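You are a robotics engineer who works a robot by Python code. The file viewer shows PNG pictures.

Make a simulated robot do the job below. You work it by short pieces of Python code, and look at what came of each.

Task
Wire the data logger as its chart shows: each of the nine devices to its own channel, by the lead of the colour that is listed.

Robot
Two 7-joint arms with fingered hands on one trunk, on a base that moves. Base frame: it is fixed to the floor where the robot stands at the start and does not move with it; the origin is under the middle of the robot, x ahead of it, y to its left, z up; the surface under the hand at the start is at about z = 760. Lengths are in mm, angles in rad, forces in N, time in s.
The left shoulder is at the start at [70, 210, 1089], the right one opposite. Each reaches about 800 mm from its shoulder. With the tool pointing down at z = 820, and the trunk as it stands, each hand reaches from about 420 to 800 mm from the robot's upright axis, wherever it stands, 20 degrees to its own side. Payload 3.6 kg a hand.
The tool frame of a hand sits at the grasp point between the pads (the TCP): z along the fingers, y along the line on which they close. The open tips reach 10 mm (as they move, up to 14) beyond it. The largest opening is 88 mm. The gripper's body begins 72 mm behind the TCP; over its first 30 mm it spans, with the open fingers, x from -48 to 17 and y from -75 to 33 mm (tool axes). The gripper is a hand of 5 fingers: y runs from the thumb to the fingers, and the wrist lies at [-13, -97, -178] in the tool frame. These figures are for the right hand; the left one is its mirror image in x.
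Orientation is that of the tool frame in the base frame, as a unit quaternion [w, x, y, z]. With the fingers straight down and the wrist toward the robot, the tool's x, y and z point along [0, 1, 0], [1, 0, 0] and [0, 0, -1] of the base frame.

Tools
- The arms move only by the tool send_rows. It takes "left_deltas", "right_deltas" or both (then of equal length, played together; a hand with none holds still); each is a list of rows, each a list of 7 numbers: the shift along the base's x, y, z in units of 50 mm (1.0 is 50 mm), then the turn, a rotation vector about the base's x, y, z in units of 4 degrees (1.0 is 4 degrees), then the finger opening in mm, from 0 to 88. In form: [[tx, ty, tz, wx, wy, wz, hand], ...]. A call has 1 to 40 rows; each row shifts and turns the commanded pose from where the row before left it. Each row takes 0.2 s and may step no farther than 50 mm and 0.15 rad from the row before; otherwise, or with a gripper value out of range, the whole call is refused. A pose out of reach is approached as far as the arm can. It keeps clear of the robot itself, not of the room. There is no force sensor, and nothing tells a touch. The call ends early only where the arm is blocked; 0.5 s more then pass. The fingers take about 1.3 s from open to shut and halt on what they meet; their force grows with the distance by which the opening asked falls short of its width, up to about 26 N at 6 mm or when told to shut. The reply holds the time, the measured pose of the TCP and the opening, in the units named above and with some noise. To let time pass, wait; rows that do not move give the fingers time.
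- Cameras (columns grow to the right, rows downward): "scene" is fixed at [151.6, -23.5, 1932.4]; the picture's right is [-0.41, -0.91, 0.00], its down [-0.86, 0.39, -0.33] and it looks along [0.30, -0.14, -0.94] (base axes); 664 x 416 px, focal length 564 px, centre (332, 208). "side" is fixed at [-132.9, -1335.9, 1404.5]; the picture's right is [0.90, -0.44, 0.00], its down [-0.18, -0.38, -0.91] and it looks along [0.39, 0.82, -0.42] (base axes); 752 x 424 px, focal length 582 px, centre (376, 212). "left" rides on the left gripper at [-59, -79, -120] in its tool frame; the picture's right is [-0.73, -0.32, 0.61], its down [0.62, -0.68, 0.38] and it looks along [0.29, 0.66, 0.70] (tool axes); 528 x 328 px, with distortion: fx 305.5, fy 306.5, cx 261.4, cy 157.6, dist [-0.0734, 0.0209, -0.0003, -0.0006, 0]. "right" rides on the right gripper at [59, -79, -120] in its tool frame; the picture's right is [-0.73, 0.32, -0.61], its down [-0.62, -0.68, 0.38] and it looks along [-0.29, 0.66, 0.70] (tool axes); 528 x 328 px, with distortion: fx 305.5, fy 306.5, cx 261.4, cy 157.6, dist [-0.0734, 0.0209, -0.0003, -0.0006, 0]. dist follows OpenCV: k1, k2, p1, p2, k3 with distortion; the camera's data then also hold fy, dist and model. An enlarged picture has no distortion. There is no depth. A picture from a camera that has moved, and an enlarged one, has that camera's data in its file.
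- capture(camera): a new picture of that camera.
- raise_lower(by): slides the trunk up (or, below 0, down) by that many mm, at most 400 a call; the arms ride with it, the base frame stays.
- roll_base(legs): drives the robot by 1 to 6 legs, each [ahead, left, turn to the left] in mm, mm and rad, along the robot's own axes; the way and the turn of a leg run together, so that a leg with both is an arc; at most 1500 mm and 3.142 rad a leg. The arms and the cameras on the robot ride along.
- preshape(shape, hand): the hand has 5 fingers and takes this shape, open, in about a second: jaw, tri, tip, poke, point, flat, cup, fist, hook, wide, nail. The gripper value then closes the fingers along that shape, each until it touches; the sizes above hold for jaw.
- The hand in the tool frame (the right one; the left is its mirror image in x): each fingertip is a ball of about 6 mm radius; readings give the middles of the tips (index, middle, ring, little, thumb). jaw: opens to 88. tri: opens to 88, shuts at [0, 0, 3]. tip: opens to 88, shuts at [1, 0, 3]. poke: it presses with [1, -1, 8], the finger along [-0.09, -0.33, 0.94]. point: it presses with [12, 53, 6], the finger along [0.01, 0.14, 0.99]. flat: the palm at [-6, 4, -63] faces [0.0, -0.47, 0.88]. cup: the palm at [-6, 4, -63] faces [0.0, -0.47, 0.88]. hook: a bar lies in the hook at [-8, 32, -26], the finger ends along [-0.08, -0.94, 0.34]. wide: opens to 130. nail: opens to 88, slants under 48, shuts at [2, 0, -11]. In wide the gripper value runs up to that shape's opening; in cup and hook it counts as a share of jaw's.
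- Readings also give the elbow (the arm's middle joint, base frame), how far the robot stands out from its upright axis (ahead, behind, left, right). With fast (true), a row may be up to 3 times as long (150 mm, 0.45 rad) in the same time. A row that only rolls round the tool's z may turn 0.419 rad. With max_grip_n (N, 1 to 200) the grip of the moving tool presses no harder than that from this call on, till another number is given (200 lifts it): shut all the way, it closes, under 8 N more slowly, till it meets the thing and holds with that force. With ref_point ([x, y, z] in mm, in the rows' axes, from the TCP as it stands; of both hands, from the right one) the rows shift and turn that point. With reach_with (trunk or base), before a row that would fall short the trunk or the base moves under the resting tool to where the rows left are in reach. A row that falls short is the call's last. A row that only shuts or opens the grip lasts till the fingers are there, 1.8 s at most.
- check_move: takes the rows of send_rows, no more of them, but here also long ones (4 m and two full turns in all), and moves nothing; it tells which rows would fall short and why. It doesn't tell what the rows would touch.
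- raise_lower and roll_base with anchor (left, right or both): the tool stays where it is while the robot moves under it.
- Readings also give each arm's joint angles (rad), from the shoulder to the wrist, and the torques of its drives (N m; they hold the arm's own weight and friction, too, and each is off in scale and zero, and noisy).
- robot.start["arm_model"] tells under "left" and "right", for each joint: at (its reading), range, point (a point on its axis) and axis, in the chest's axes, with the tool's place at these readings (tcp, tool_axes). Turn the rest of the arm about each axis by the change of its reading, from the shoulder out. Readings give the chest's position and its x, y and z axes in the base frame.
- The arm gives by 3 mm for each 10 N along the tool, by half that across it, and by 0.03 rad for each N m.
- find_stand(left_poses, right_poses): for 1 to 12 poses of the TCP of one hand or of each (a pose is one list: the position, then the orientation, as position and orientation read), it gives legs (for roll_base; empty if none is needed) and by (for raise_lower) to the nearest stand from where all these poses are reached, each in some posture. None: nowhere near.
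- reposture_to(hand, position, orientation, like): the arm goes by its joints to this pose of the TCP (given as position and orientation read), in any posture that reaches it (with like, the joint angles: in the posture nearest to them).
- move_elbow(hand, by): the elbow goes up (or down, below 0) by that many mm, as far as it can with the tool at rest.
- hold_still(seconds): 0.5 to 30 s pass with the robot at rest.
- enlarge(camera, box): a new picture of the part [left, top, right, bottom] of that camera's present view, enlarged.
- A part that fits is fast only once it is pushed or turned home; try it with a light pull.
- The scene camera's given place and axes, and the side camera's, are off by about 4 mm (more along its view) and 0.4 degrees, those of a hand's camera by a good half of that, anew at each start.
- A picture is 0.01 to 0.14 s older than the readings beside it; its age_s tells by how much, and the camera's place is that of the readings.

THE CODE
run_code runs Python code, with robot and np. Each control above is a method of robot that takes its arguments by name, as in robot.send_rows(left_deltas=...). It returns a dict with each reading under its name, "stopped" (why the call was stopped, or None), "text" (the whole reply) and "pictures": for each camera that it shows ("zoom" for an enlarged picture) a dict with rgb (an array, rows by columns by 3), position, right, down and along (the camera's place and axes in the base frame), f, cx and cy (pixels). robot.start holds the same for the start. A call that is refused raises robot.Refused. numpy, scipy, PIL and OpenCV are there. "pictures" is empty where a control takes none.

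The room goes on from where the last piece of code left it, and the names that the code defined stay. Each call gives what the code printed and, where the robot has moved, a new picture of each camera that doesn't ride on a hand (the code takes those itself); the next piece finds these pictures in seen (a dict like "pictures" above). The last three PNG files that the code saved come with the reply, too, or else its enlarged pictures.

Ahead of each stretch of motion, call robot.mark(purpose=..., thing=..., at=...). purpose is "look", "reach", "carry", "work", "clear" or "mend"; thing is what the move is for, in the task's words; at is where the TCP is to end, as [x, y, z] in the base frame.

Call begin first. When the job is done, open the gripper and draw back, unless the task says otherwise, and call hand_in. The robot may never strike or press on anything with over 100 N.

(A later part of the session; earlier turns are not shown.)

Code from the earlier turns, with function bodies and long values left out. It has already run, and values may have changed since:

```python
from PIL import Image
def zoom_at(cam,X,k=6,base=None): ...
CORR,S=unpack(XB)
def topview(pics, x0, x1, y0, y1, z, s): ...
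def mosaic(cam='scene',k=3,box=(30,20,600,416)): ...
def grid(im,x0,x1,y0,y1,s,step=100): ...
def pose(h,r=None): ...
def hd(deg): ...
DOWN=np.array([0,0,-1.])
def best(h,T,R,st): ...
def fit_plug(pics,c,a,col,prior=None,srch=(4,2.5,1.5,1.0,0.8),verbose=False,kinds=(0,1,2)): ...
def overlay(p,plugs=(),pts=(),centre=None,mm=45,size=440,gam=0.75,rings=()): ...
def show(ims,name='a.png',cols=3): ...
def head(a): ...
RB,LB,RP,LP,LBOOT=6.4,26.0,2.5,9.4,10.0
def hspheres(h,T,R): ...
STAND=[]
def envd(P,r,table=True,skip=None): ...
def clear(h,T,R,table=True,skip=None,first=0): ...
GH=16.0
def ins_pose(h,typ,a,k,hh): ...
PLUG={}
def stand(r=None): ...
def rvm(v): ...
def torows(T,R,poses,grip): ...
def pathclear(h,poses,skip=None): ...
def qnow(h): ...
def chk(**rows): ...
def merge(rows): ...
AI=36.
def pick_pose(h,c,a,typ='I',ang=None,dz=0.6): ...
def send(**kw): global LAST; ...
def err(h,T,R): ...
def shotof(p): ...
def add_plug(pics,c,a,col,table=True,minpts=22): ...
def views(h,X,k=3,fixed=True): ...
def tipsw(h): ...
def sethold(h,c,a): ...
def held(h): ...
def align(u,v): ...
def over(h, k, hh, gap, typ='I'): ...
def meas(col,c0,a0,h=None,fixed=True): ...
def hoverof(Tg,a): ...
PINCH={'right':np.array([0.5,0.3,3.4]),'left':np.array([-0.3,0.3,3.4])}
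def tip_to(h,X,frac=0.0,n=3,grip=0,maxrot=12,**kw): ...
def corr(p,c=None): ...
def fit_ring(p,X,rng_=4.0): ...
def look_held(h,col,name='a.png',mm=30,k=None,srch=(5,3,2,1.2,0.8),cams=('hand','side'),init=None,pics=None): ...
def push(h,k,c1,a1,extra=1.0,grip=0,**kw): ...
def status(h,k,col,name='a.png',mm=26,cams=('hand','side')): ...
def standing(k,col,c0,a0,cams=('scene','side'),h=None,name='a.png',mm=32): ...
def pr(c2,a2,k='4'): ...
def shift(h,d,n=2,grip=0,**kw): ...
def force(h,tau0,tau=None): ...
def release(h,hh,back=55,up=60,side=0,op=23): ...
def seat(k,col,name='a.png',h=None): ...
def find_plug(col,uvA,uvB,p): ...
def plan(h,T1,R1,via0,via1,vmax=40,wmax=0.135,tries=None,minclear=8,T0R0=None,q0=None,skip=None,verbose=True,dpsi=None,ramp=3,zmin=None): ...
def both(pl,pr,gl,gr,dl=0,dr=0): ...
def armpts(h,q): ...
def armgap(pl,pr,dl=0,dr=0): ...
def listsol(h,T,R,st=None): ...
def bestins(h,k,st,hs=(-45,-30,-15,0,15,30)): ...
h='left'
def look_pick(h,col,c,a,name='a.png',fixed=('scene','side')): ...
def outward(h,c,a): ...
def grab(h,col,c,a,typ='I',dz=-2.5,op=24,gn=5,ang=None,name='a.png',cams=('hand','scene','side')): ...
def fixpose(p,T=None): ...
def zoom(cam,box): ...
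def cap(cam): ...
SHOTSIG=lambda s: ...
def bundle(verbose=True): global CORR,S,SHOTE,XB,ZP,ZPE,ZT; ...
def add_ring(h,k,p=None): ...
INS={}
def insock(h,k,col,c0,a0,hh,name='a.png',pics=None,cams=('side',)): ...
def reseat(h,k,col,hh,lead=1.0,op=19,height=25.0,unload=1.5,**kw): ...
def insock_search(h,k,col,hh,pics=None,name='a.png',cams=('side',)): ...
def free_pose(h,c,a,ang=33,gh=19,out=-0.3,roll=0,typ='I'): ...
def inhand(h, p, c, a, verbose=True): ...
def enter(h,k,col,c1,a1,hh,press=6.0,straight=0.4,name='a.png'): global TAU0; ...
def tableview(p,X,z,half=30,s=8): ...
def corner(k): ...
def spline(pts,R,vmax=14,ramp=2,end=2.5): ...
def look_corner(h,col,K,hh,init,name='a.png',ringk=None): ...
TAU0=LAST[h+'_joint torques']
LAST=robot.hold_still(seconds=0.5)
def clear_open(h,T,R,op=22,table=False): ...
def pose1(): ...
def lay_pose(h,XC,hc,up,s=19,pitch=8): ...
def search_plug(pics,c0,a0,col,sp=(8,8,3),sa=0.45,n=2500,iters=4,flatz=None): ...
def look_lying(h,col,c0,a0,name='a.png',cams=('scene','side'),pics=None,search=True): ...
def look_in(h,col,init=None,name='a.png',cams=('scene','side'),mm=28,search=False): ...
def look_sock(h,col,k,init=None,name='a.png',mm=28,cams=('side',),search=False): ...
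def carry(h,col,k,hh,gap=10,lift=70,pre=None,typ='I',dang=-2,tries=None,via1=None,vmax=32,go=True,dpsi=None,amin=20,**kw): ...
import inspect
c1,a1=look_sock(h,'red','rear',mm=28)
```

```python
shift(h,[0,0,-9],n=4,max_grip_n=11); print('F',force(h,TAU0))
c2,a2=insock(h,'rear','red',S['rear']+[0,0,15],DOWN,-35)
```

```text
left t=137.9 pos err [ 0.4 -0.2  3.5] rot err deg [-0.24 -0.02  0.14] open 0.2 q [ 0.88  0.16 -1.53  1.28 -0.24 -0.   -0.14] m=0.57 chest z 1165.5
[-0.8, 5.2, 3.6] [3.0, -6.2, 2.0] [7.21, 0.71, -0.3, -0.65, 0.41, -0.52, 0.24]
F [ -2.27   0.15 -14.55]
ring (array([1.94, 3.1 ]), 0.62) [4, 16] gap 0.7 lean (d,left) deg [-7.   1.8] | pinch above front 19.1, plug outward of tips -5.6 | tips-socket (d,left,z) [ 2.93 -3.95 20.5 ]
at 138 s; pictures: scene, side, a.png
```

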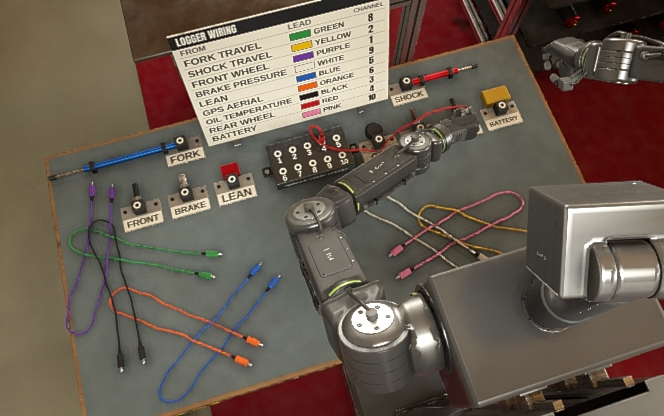

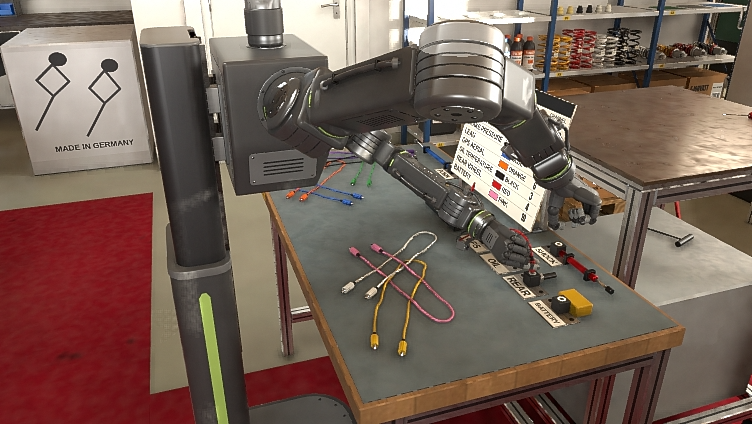

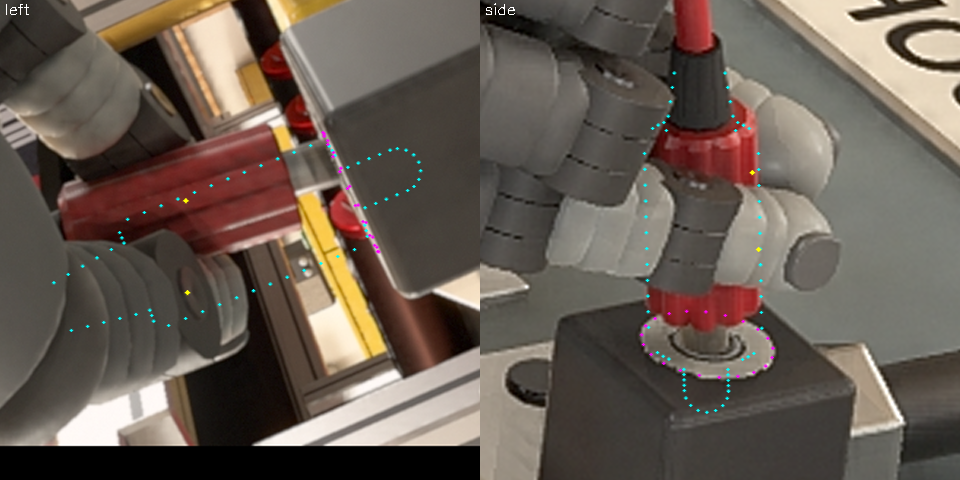

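```python
X=S['rear']+[0,0,14]; pics=[zoom_at(h,X,3),zoom_at('side',X,8),zoom_at('scene',X,8)]
k='rear'
def pr(c2,a2):
    t=c2+a2*((S[k][2]-1-c2[2])/a2[2]); return list((t-S[k])[:2]/1.5)+list(a2[:2]/0.3)
c0,a0=search_plug(pics[:2],S[k]+[0,0,18],DOWN,'red',sp=(2,2,2),sa=0.12)
c2,a2,info=fit_plug(pics[:2],c0,a0,'red',prior=pr,srch=(4,3,2,1.2,0.8)); print(c2-S[k],a2,info,(c2+a2*LB/2)-S[k])
d=hd(-35);y=np.cross([0,0,1],d);print(np.degrees([-a2@d,-a2@y]))
inhand(h,pics[0],c2,a2)
show([overlay(p,[(c2,a2)],pts=tipsw(h),centre=X,mm=28,rings=[S[k]],size=480) for p in pics],'a.png')
```

```text
[-2.53  1.03 18.19] [ 0.08 -0.07 -0.99] [23, 23] [-1.48  0.1   5.26]
[-6.13  0.72]
in hand: outward -7.1, pinch above front 14.0, angle 27.1, tips apart 12.1, reading error [-0.52  1.17 -0.13]
at 138 s; pictures: a.png
```

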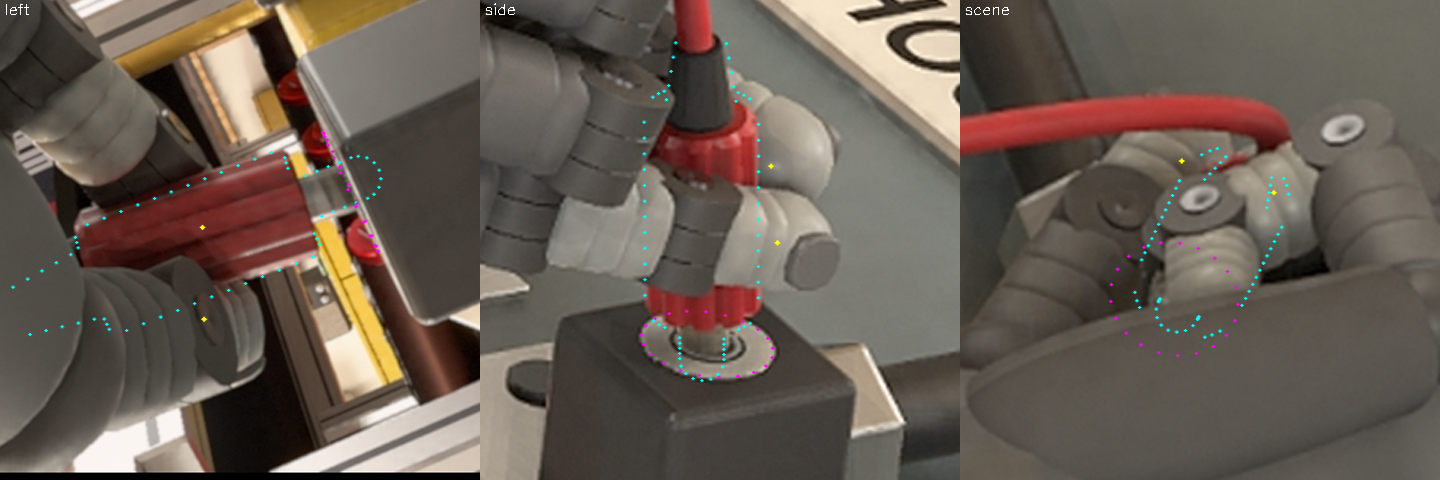

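```python
def insk(h,k,col,hh,c0=None,a0=DOWN,name='a.png',cams=('side',),gap0=4,search=True):
    X=S[k]+[0,0,14]; pics=[zoom_at(h,X,3)]+[zoom_at(cm,X,8 ) for cm in cams]
    def pr(c2,a2):
        t=c2+a2*((S[k][2]-1-c2[2])/a2[2]); return list((t-S[k])[:2]/1.5)+list(a2[:2]/0.3)
    c0=S[k]+[0,0,13+gap0] if c0 is None else c0
    if search: c0,a0=search_plug(pics[:2],c0,a0,col,sp=(1.5,1.5,2.5),sa=0.1)
    c2,a2,info=fit_plug(pics[:2],c0,a0,col,prior=pr,srch=(4,3,2,1.2,0.8)); d=hd(hh); y=np.cross([0,0,1],d); F=c2+a2*LB/2-S[k]
    print(info,'gap %.1f'%F[2],'front off (d,left) %.1f %.1f'%(F@d,F@y),'lean (d,left) deg',np.degrees([-a2@d,-a2@y]).round(1))
    ct,at,out,dh=inhand(h,pics[0],c2,a2); INS.update(gap=F[2],c=c2,a=a2,out=out,pics=pics)
    show([overlay(p,[(c2,a2)],pts=tipsw(h),centre=X,mm=28,rings=[S[k]],size=480) for p in pics],name); return c2,a2
d=hd(-35); T0,R0=pose(h)
send(left_deltas=torows(T0,R0,[(T0+d*1.3,R0),(T0+d*2.4+[0,0,-0.5],R0),(T0+d*2.4+[0,0,-2],R0)],0),max_grip_n=14); err(h,T0+d*2.4+[0,0,-2],R0); print('F',force(h,TAU0))
c2,a2=insk(h,'rear','red',-35)
```

```text
left t=138.9 pos err [-0.17  1.18 -0.3 ] rot err deg [0. 0. 0.] open 0.2 q [ 0.88  0.16 -1.53  1.26 -0.24  0.01 -0.14] m=0.56 chest z 1165.4
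F [ -2.95   0.31 -17.18]
[23, 21] gap 4.1 front off (d,left) -0.7 -0.3 lean (d,left) deg [-6.  -2.5]
in hand: outward -9.8, pinch above front 12.8, angle 27.0, tips apart 12.1, reading error [ 0.36 -0.83  0.1 ]
at 139 s; pictures: scene, side, a.png
```

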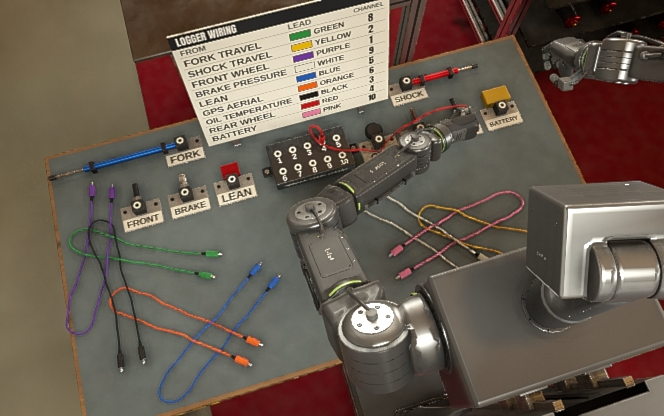

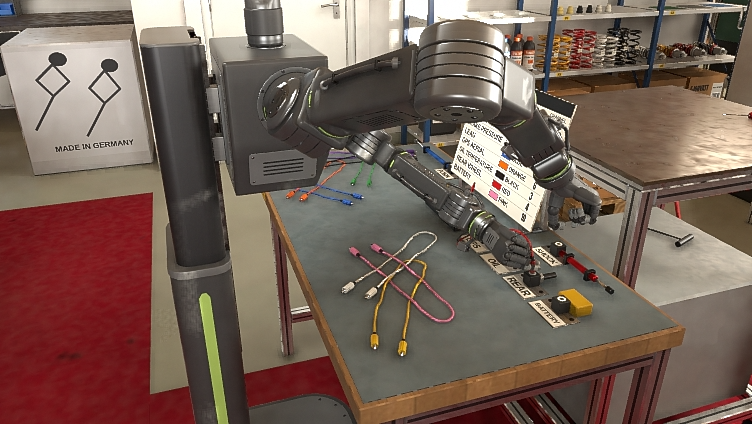

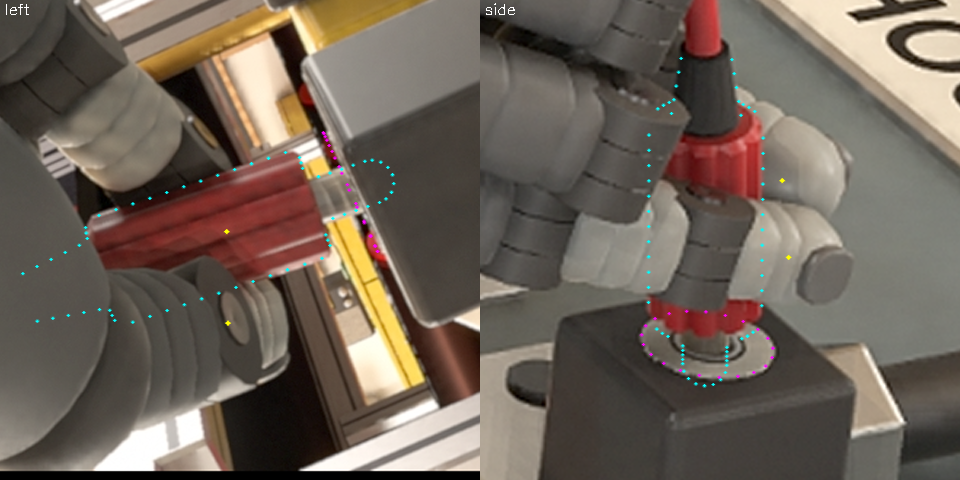

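```python
T0,R0=pose(h); y=np.cross([0,0,1],d)
ds=[[0,0,3],[0,0,5]+d*0.8,[0,0,5]+d*2.4+y*0.5]
send(left_deltas=torows(T0,R0,[(T0+np.array(e),R0) for e in ds],0)); err(h,T0+ds[-1],R0); print('F',force(h,TAU0))
c2,a2=insk(h,'rear','red',-35)
```

```text
left t=139.9 pos err [ 1.85  0.57 -3.4 ] rot err deg [ 0.24 -0.08  0.03] open 0.7 q [ 0.89  0.16 -1.54  1.26 -0.24  0.   -0.13] m=0.56 chest z 1165.0
F [-1.02 -0.3  -6.97]
[30, 26] gap 4.2 front off (d,left) -0.5 1.4 lean (d,left) deg [-4.5  3.3]
in hand: outward -12.4, pinch above front 12.9, angle 25.5, tips apart 9.7, reading error [ 0.5  -1.18  0.12]
at 140 s; pictures: scene, side, a.png
```

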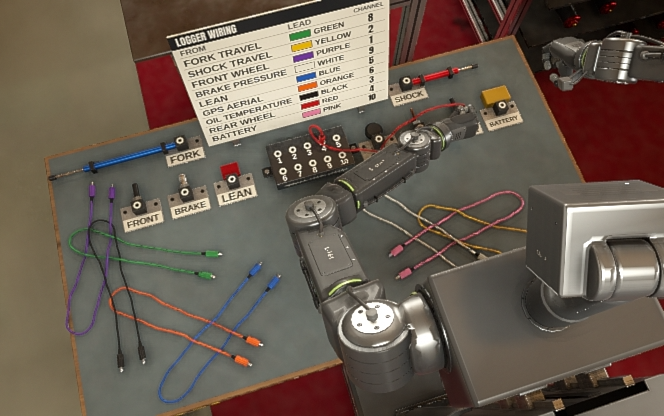

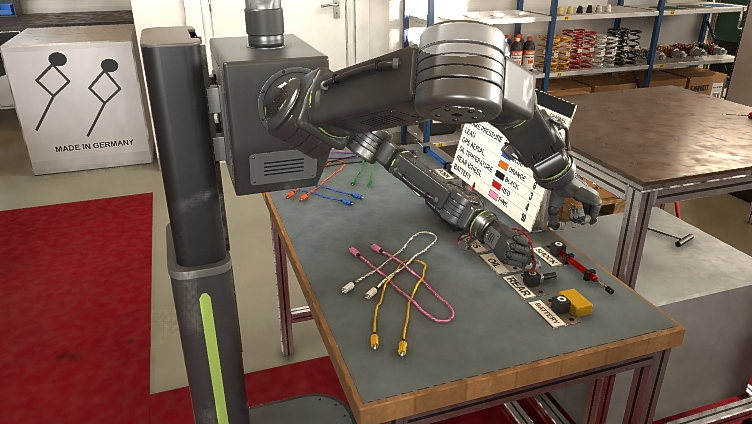

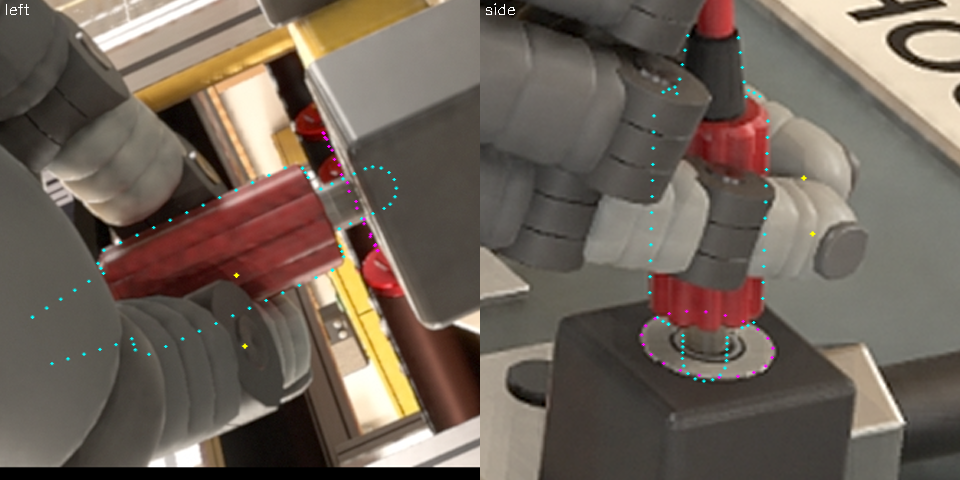

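```python
T0,R0=pose(h)
robot.mark(purpose='mend',thing='red plug in REAR socket',at=(T0-d*9+[0,0,5]).round(0).tolist())
ds=[[0,0,1.],[0,0,1.],[0,0,2.]-d*2,[0,0,4.]-d*6.5,[0,0,5.]-d*9]
rows=torows(T0,R0,[(T0+np.array(e),R0) for e in ds],21)
send(left_deltas=rows,max_grip_n=8); err(h,T0+ds[-1],R0); print('F',force(h,TAU0))
c2,a2=insk(h,'rear','red',-35); print(np.mean(tipsw(h),0)-S['rear'])
```

```text
left t=141.4 pos err [-0.33  0.84 -1.3 ] rot err deg [-0.04  0.18 -0.06] open 22.0 q [ 0.89  0.19 -1.55  1.32 -0.24 -0.03 -0.13] m=0.59 chest z 1165.8
F [-0.94  1.7   0.3 ]
[24, 32] gap 5.0 front off (d,left) -0.3 0.5 lean (d,left) deg [-3.8  4. ]
in hand: outward -1.9, pinch above front 16.9, angle 24.9, tips apart 34.9, reading error [-0.14  0.31 -0.02]
[ 1.51  0.79 21.97]
at 141 s; pictures: scene, side, a.png
```

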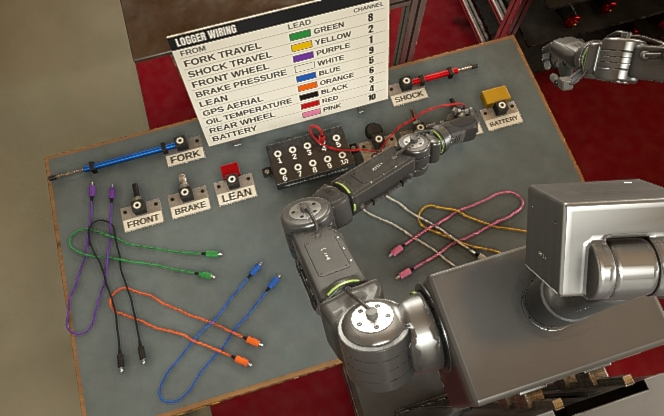

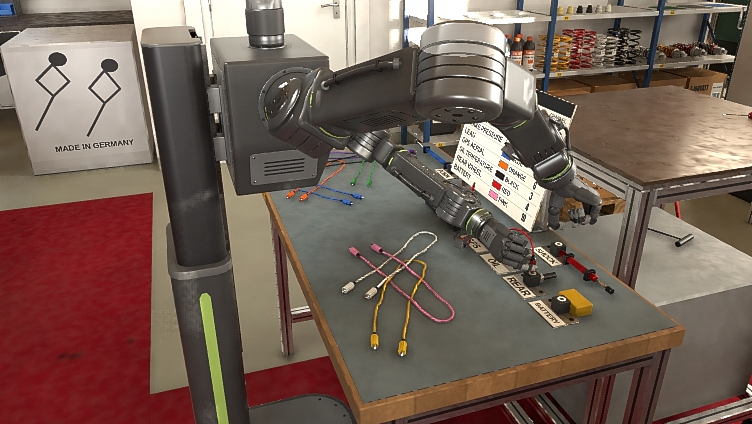

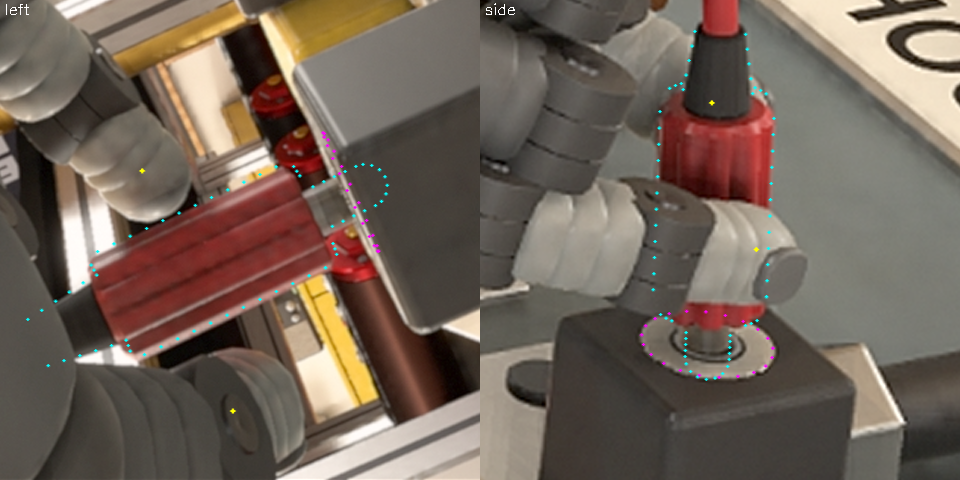

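```python
robot.mark(purpose='work',thing='red plug into REAR socket',at=(S['rear']+[0,0,17]).round(0).tolist())
T0,R0=pose(h); TAU0=LAST['left_joint torques']
ds=[[0,0,0],d*0.8+[0,0,-2],d*1.0+[0,0,-5],d*1.0+[0,0,-8],d*1.0+[0,0,-10.5]]
send(left_deltas=torows(T0,R0,[(T0+np.array(e),R0) for e in ds],0),max_grip_n=14); err(h,T0+ds[-1],R0); print('F',force(h,TAU0))
c2,a2=insk(h,'rear','red',-35,gap0=1)
```

```text
left t=143.2 pos err [-2.02 -2.23  4.5 ] rot err deg [-0.37 -0.22 -0.2 ] open 8.5 q [ 0.87  0.17 -1.52  1.28 -0.25  0.   -0.14] m=0.57 chest z 1164.9
F [  0.38  -2.34 -16.39]
[23, 27] gap 3.8 front off (d,left) -0.4 -0.5 lean (d,left) deg [-4.2 -2. ]
in hand: outward -4.0, pinch above front 13.7, angle 25.0, tips apart 19.5, reading error [ 0.58 -1.27  0.15]
at 143 s; pictures: scene, side, a.png
```

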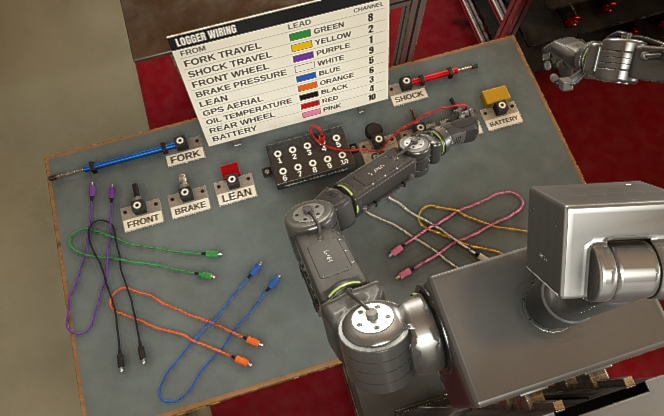

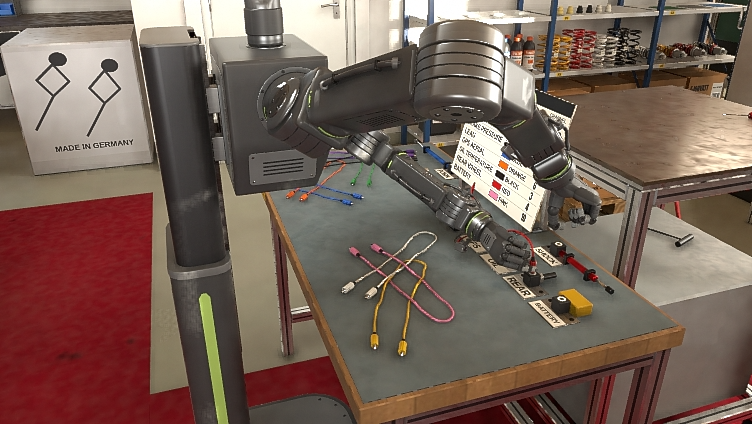

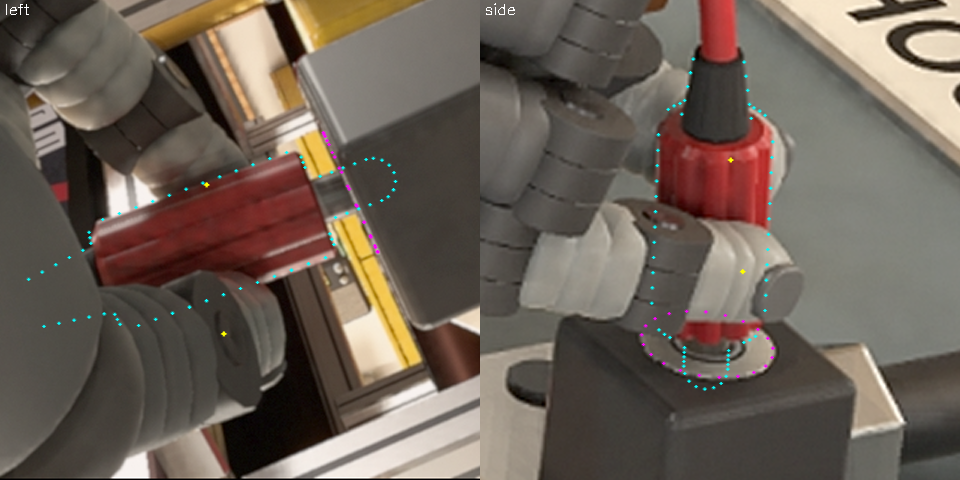

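```python
print(clear(h,*pose(h))); print(LAST['text'][:1500])
p=zoom_at('side',S['rear']-d*60+[0,0,20],3.5); p2=zoom_at('side',S['rear']+[0,0,5],12)
show([p['rgb'],p2['rgb']],'a.png')
```

```text
(8.9, 'dev', 7)
time: 143.2
left_position: [601.9, -550.0, 804.7]
left_orientation: [0.19, 0.788, -0.238, 0.536]
left_gripper_width: 8.5
left_shape: tip
left_fingertips: [[-0.5, 8.4, 3.6], [7.7, -3.1, -46.3], [20.4, -5.9, -52.3], [30.6, -6.8, -57.3], [3.9, -10.5, 1.6]]
left_joint angles: [0.866, 0.173, -1.525, 1.283, -0.251, 0.0, -0.145]
left_joint torques: [7.28, 1.33, -0.27, -1.63, 0.4, -0.83, 0.29]
left_elbow: [431.8, -116.2, 962.6]
right_position: [549.4, -680.9, 955.6]
right_orientation: [-0.001, 0.749, 0.663, 0.0]
right_gripper_width: 12.9
right_shape: nail
right_fingertips: [[2.4, 13.2, -10.1], [-7.1, -2.6, -39.4], [-20.4, -6.1, -46.3], [-30.5, -7.4, -52.0], [1.7, -13.2, -10.9]]
right_joint angles: [-0.627, 2.07, 0.305, 2.119, 1.04, -0.668, 1.213]
right_joint torques: [11.11, 9.74, 5.15, -1.63, -0.24, 0.22, -0.09]
right_elbow: [224.9, -802.0, 1268.9]
left joints allow a turn about the tool's z of: [1.047, -0.873]
trunk travel left (down, up): [-697.0, 243.0]
robot x, y, heading: [106.8, -307.5, -0.124]
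stands out: [543.0, 267.0, 297.0, 555.0]
chest position: [101.6, -309.7, 1164.9]
chest axes: [[0.9926, -0.1214, -0.0009], [0.1214, 0.9926, 0.0012], [0.0007, -0.0013, 1.0]]
at 143 s; pictures: a.png
```

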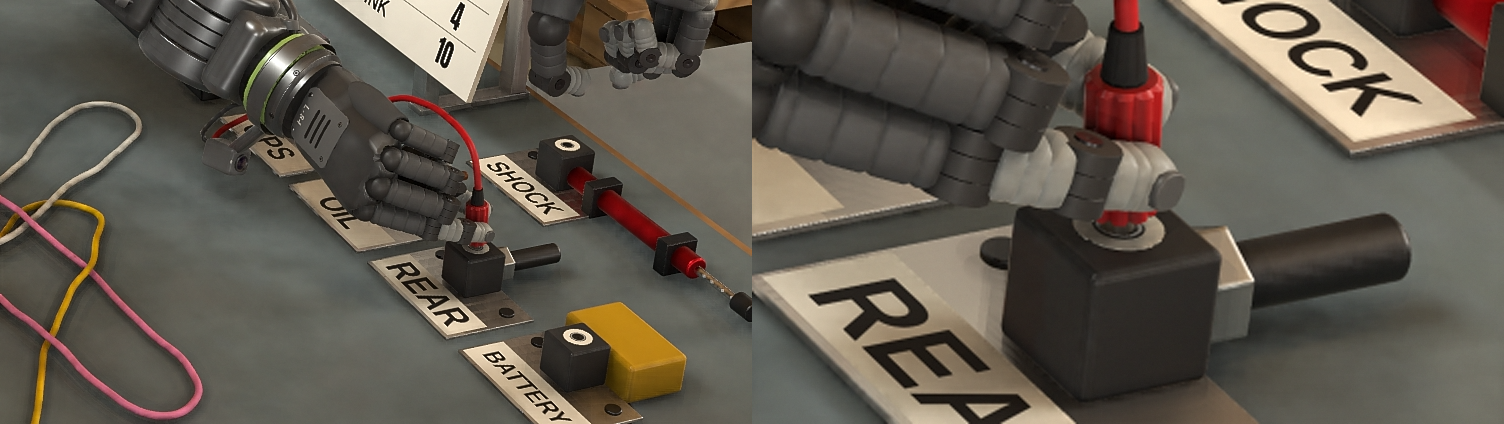

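```python
T0,R0=pose(h)
robot.mark(purpose='mend',thing='red plug in REAR socket',at=(S['rear']+[0,0,37]).round(0).tolist())
ds=[[0,0,2.5],[0,0,4.],[0,0,4.],[0,0,10.]-d*1,[0,0,19.]-d*2,[0,0,24.5]-d*2.3]
send(left_deltas=torows(T0,R0,[(T0+np.array(e),R0) for e in ds],17),max_grip_n=8); err(h,T0+ds[-1],R0); print('F',force(h,TAU0))
c2,a2=insk(h,'rear','red',-35); m=np.mean(tipsw(h),0)-S['rear']; print(m@d,m@y,m[2])
```

```text
left t=144.9 pos err [ 1.98  1.48 -4.1 ] rot err deg [0.46 0.19 0.26] open 17.1 q [ 0.93  0.21 -1.57  1.37 -0.21 -0.07 -0.11] m=0.61 chest z 1165.4
F [-0.58  1.87  1.87]
[34, 28] gap 4.5 front off (d,left) -0.3 -0.2 lean (d,left) deg [-4.  -0.4]
in hand: outward -5.3, pinch above front 32.8, angle 25.2, tips apart 29.0, reading error [ 1.26 -2.77 -0.07]
-0.022494433121710688 1.085222994961589 37.71660135567345
at 145 s; pictures: scene, side, a.png
```

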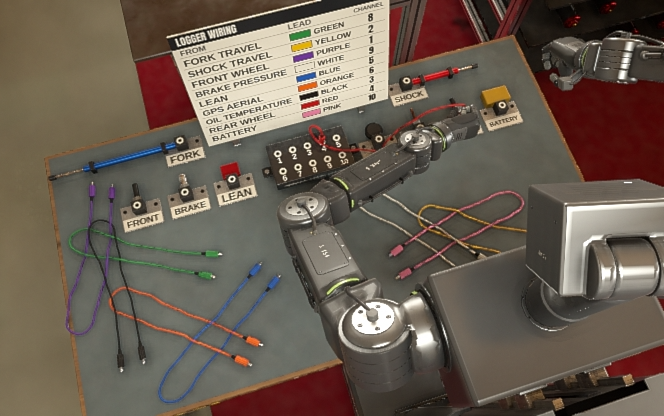

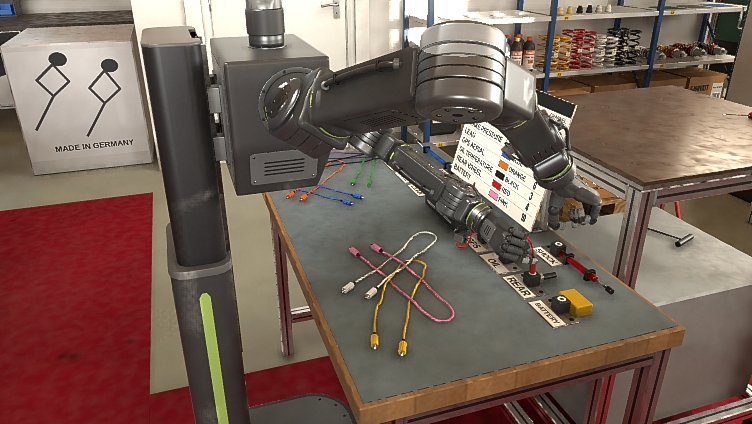

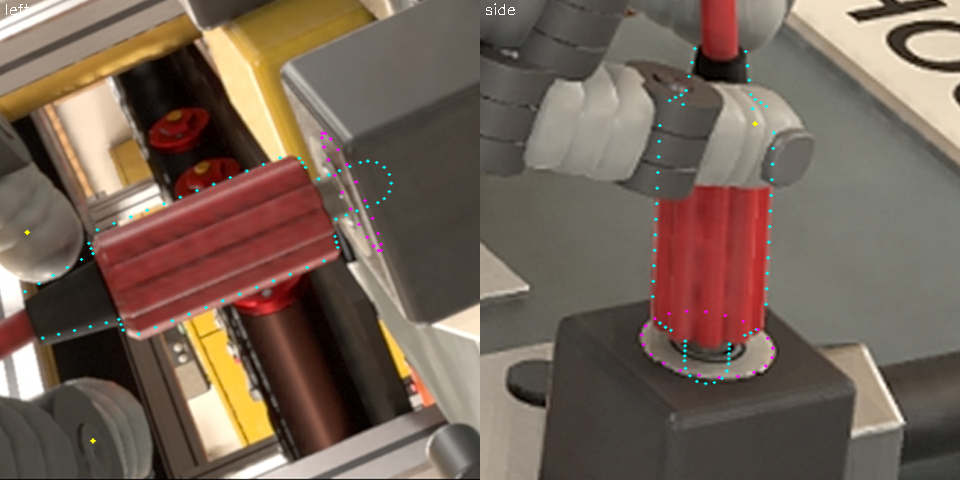

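```python
robot.mark(purpose='work',thing='red plug into REAR socket',at=(S['rear']+[0,0,31]).round(0).tolist())
T0,R0=pose(h); TAU0=LAST['left_joint torques']
ds=[-d*1.0,-d*1.5,-d*1.5,-d*1.5+[0,0,-2.5],-d*1.2+[0,0,-6],-d*1.0+[0,0,-9.5],-d*1.0+[0,0,-12]]
send(left_deltas=torows(T0,R0,[(T0+np.array(e),R0) for e in ds],[8,3,3,3,3,3,3]),max_grip_n=6); err(h,T0+ds[-1],R0); print('F',force(h,TAU0),LAST['left_fingertips'])
c2,a2=insk(h,'rear','red',-35,gap0=1); m=np.mean(tipsw(h),0)-S['rear']; print(m@d,m@y,m[2])
```

```text
left t=147.5 pos err [-1.68  0.23  2.4 ] rot err deg [-0.34 -0.13 -0.22] open 6.0 q [ 0.9   0.2  -1.55  1.34 -0.23 -0.04 -0.13] m=0.60 chest z 1164.4
F [  0.75  -1.44 -10.16] [[-1.5, 8.9, 3.4], [6.7, -3.3, -46.5], [20.8, -4.9, -52.7], [31.1, -6.3, -56.6], [4.1, -8.4, 1.8]]
[20, 32] gap -0.4 front off (d,left) 0.3 0.4 lean (d,left) deg [-0.4  1.7]
in hand: outward 5.0, pinch above front 28.5, angle 21.3, tips apart 18.3, reading error [-1.1   2.3  -0.03]
-2.7548019609634737 -0.003551578074838131 28.123682801130826
at 148 s; pictures: scene, side, a.png
```

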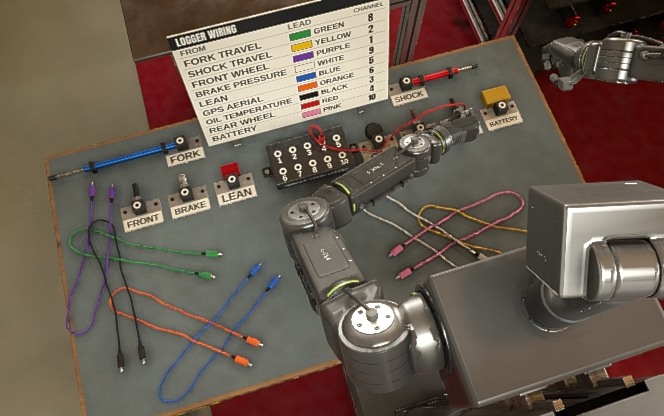

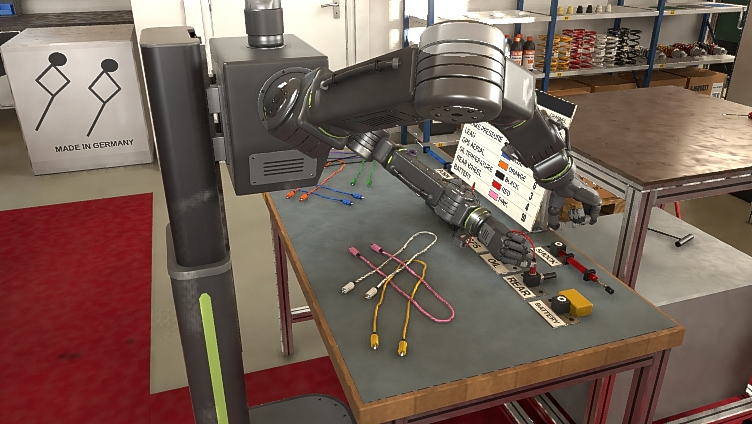

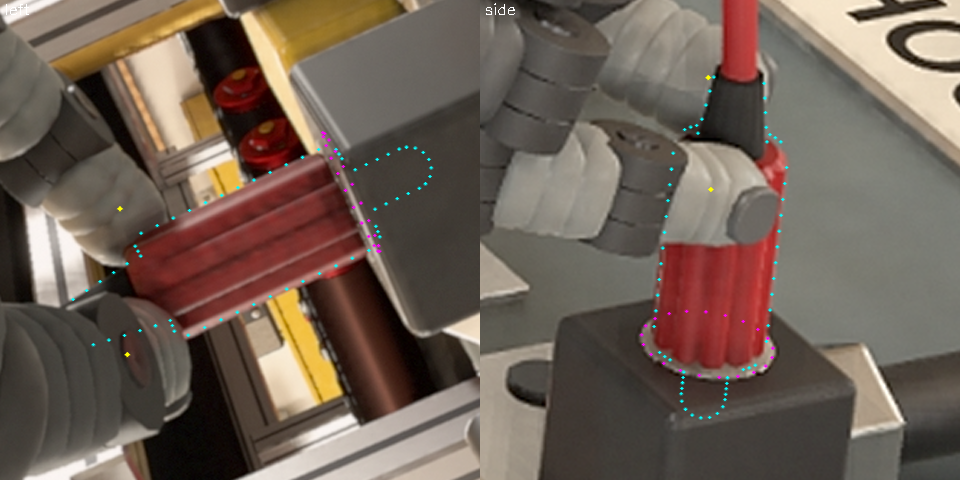

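```python
STAND.append('rear'); print(STAND)
ims=[]
for i in (0,1):
    c,a=PLUG[('blue',i)]; c,a,pics=meas('blue',c,a); PLUG[('blue',i)]=(c,a); ims+=[overlay(p,[(c,a)],mm=40,size=360) for p in pics]
show(ims,'a.png')
print({k:S[k].round(1) for k in S}); print(stand())
```

```text
['4', 'rear']
blue [467.1   14.54 766.15] -62.2 [57, 48] moved [ 0.94  0.32 -1.08]
blue [425.33 -10.29 766.26] -61.6 [57, 47] moved [ 0.73  0.28 -0.73]
{'1': array([ 684. , -128.6,  794.1]), '2': array([ 679.7, -162.3,  794.1]), '3': array([ 675.5, -196. ,  794.1]), '4': array([ 671.2, -229.8,  794.1]), '5': array([ 667. , -263.5,  794.1]), '6': array([ 640.3, -123.1,  794.1]), '7': array([ 636.1, -156.8,  794.1]), '8': array([ 631.8, -190.6,  794.1]), '9': array([ 627.6, -224.3,  794.1]), '10': array([ 623.4, -258. ,  794.1]), 'fork': array([806.6,  59.9, 787.7]), 'front': array([697.3, 194.6, 787.7]), 'brake': array([684.3,  90.3, 787.7]), 'lean': array([671.2, -14. , 787.7]), 'gps': array([ 628.8, -351.4,  787.7]), 'oil': array([ 616.4, -450.6,  787.7]), 'rear': array([ 604. , -549.8,  787.7]), 'batt': array([ 591.5, -649. ,  787.7]), 'shock': array([ 739.2, -476. ,  787.7])}
(np.float64(103.0), np.float64(-308.6), np.float64(-0.12169978721866087), np.float64(1164.4))
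at 148 s; pictures: a.png
```

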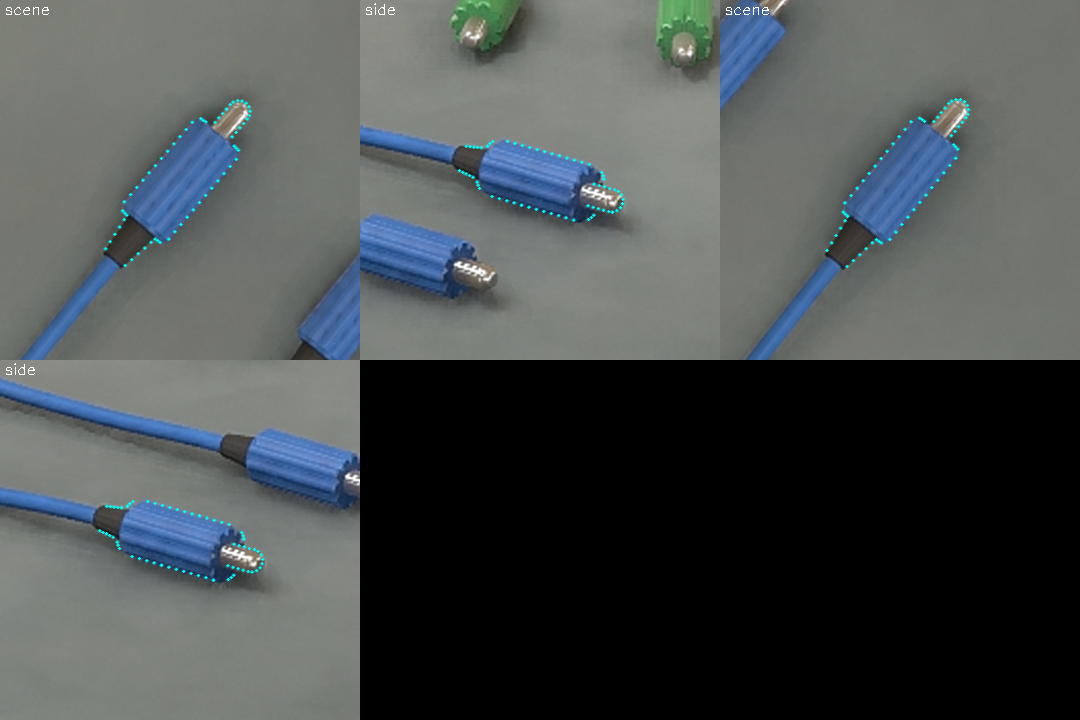

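```python
pics=mosaic('scene',3); im=grid(topview(pics,150,900,-750,420,763,1.2),150,900,-750,420,1.2); Image.fromarray(im).save('a.png')
st=stand()
for z in (1164,1212):
    s2=(st[0],st[1],st[2],z)
    for i in (0,1):
        c,a=PLUG[('blue',i)]
        print(z,i,[round(best(h,*pick_pose(h,c,a,'I',ang),s2),2) for ang in (22,28,33)])
    for k in ('5','lean'):
        print(z,k,[(hh,round(best(h,*ins_pose(h,'I',25,k,hh),s2),2),clear(h,*ins_pose(h,'I',25,k,hh))[:2]) for hh in (-45,-30,-15,0,15,30)])
```

```text
1164 0 [np.float64(0.27), np.float64(0.31), np.float64(0.35)]
1164 1 [np.float64(0.15), np.float64(0.2), np.float64(0.24)]
1164 5 [(-45, np.float64(0.74), (-8.5, 'plug 4')), (-30, np.float64(0.94), (-6.6, 'plug 4')), (-15, np.float64(0.78), (0.1, 'plug 4')), (0, np.float64(0.69), (5.4, 'plug 4')), (15, np.float64(0.66), (9.3, 'logger')), (30, np.float64(0.45), (9.3, 'logger'))]
1164 lean [(-45, np.float64(0.0), (9.3, 'dev')), (-30, np.float64(0.4), (9.3, 'dev')), (-15, np.float64(0.77), (9.3, 'dev')), (0, np.float64(0.91), (9.3, 'dev')), (15, np.float64(0.75), (9.3, 'dev')), (30, np.float64(0.66), (9.3, 'dev'))]
1212 0 [np.float64(0.42), np.float64(0.46), np.float64(0.5)]
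1212 1 [np.float64(0.31), np.float64(0.35), np.float64(0.4)]
1212 5 [(-45, np.float64(0.68), (-8.5, 'plug 4')), (-30, np.float64(1.04), (-6.6, 'plug 4')), (-15, np.float64(0.94), (0.1, 'plug 4')), (0, np.float64(0.84), (5.4, 'plug 4')), (15, np.float64(0.81), (9.3, 'logger')), (30, np.float64(0.66), (9.3, 'logger'))]
1212 lean [(-45, -1, (9.3, 'dev')), (-30, np.float64(0.32), (9.3, 'dev')), (-15, np.float64(0.71), (9.3, 'dev')), (0, np.float64(1.06), (9.3, 'dev')), (15, np.float64(0.91), (9.3, 'dev')), (30, np.float64(0.82), (9.3, 'dev'))]
at 148 s; pictures: a.png
```

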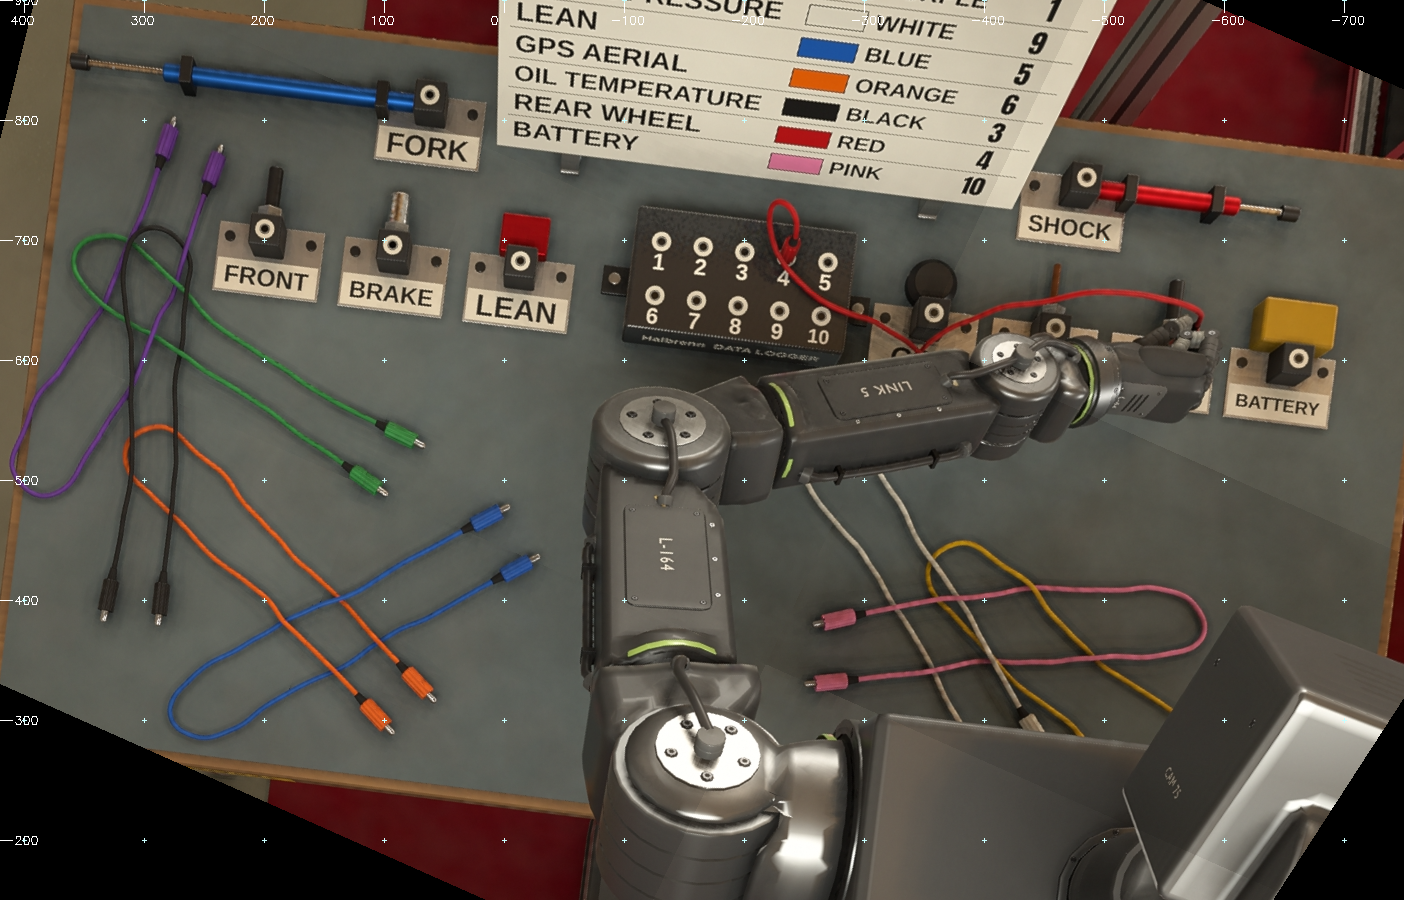

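```python
p=zoom_at('side',np.array([600,-370,810.]),4); p2=zoom_at('scene',np.array([620,-370,810.]),3.5); p3=cap('left')
show([p['rgb'],p2['rgb'],p3['rgb']],'a.png'); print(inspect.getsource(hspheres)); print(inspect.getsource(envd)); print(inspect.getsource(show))
```

```text
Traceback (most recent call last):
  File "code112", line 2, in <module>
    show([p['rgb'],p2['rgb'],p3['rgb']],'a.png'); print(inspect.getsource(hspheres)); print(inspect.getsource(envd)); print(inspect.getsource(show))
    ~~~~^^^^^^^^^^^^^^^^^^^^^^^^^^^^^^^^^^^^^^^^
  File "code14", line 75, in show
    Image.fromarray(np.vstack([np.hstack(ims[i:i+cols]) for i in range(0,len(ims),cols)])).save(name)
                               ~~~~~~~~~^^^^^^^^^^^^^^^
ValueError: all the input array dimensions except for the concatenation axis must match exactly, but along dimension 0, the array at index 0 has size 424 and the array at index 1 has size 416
at 148 s; pictures: 665_zoom.png, 666_zoom.png
```

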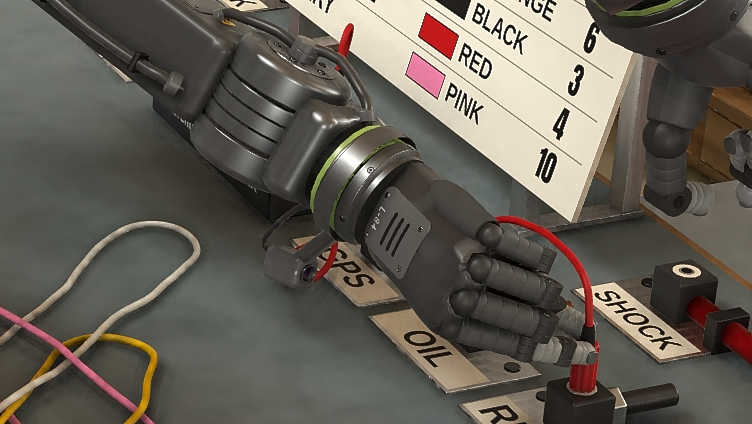

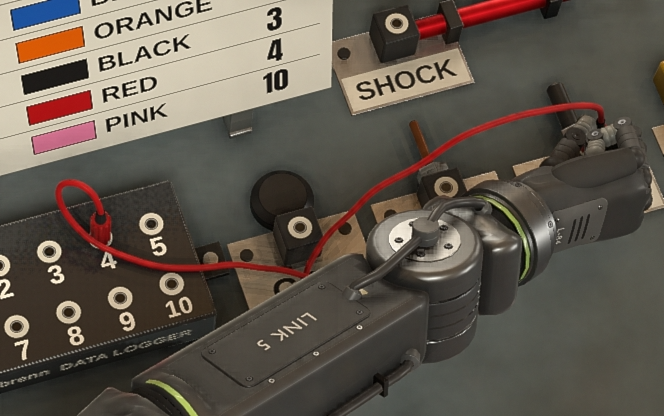

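```python
def relpath(h,hh,T1,R1,via1,back=26,side=0,up=110,vmax=40,tries=None,dpsi=None,rel=2.5,out=60):
    T0,R0=pose(h); d=hd(hh); y=np.cross([0,0,1],d)
    pre=[(T0+[0,0,rel*0.6],R0),(T0+[0,0,rel],R0),(T0+[0,0,rel+0.5],R0),(T0+[0,0,rel+2]-d*7,R0),(T0+[0,0,rel+7]-d*back*0.8+y*side*0.2,R0)]
    ps=plan(h,T1,R1,-d*out+y*side+[0,0,up],np.array(via1,float),vmax=vmax,tries=tries,T0R0=pre[-1],dpsi=dpsi,ramp=2)
    if ps is None: return None
    return pre+ps
c,a=PLUG[('blue',0)]; ANG=30
Tg,Rg=pick_pose(h,c,a,'I',ANG); Th=hoverof(Tg,a)
ps=relpath(h,-35,Th,Rg,-hd(head(a))*20+[0,0,90],side=-40)
rows=torows(*pose(h),ps,24); print(chk(left_deltas=rows)); print(np.array([p[0] for p in ps]).round(0))
```

```text
left rows 31 dp (0.23, 5.49) clear (43.8, 'table', 7, 28) (0, 0, 0) (0.3, 1)
every row is in reach
[[ 600. -546.  817.]
 [ 600. -546.  818.]
 [ 600. -546.  818.]
 [ 594. -542.  820.]
 [ 578. -541.  825.]
 [ 570. -540.  836.]
 [ 553. -525.  860.]
 [ 538. -501.  876.]
 [ 528. -476.  886.]
 [ 520. -450.  892.]
 [ 513. -423.  896.]
 [ 506. -396.  899.]
 [ 500. -368.  901.]
 [ 495. -342.  902.]
 [ 491. -316.  902.]
 [ 487. -292.  902.]
 [ 483. -269.  901.]
 [ 480. -247.  900.]
 [ 477. -226.  899.]
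 [ 474. -205.  897.]
 [ 471. -185.  895.]
 [ 469. -165.  893.]
 [ 466. -146.  890.]
 [ 464. -127.  887.]
 [ 462. -108.  884.]
 [ 460.  -90.  881.]
 [ 458.  -73.  877.]
 [ 456.  -56.  873.]
 [ 455.  -39.  868.]
 [ 453.  -23.  863.]
 [ 452.   -7.  857.]
 [ 451.    8.  850.]
 [ 450.   22.  842.]
 [ 449.   36.  831.]
 [ 449.   45.  813.]
 [ 451.   45.  800.]]
at 148 s; pictures: scene, side
```

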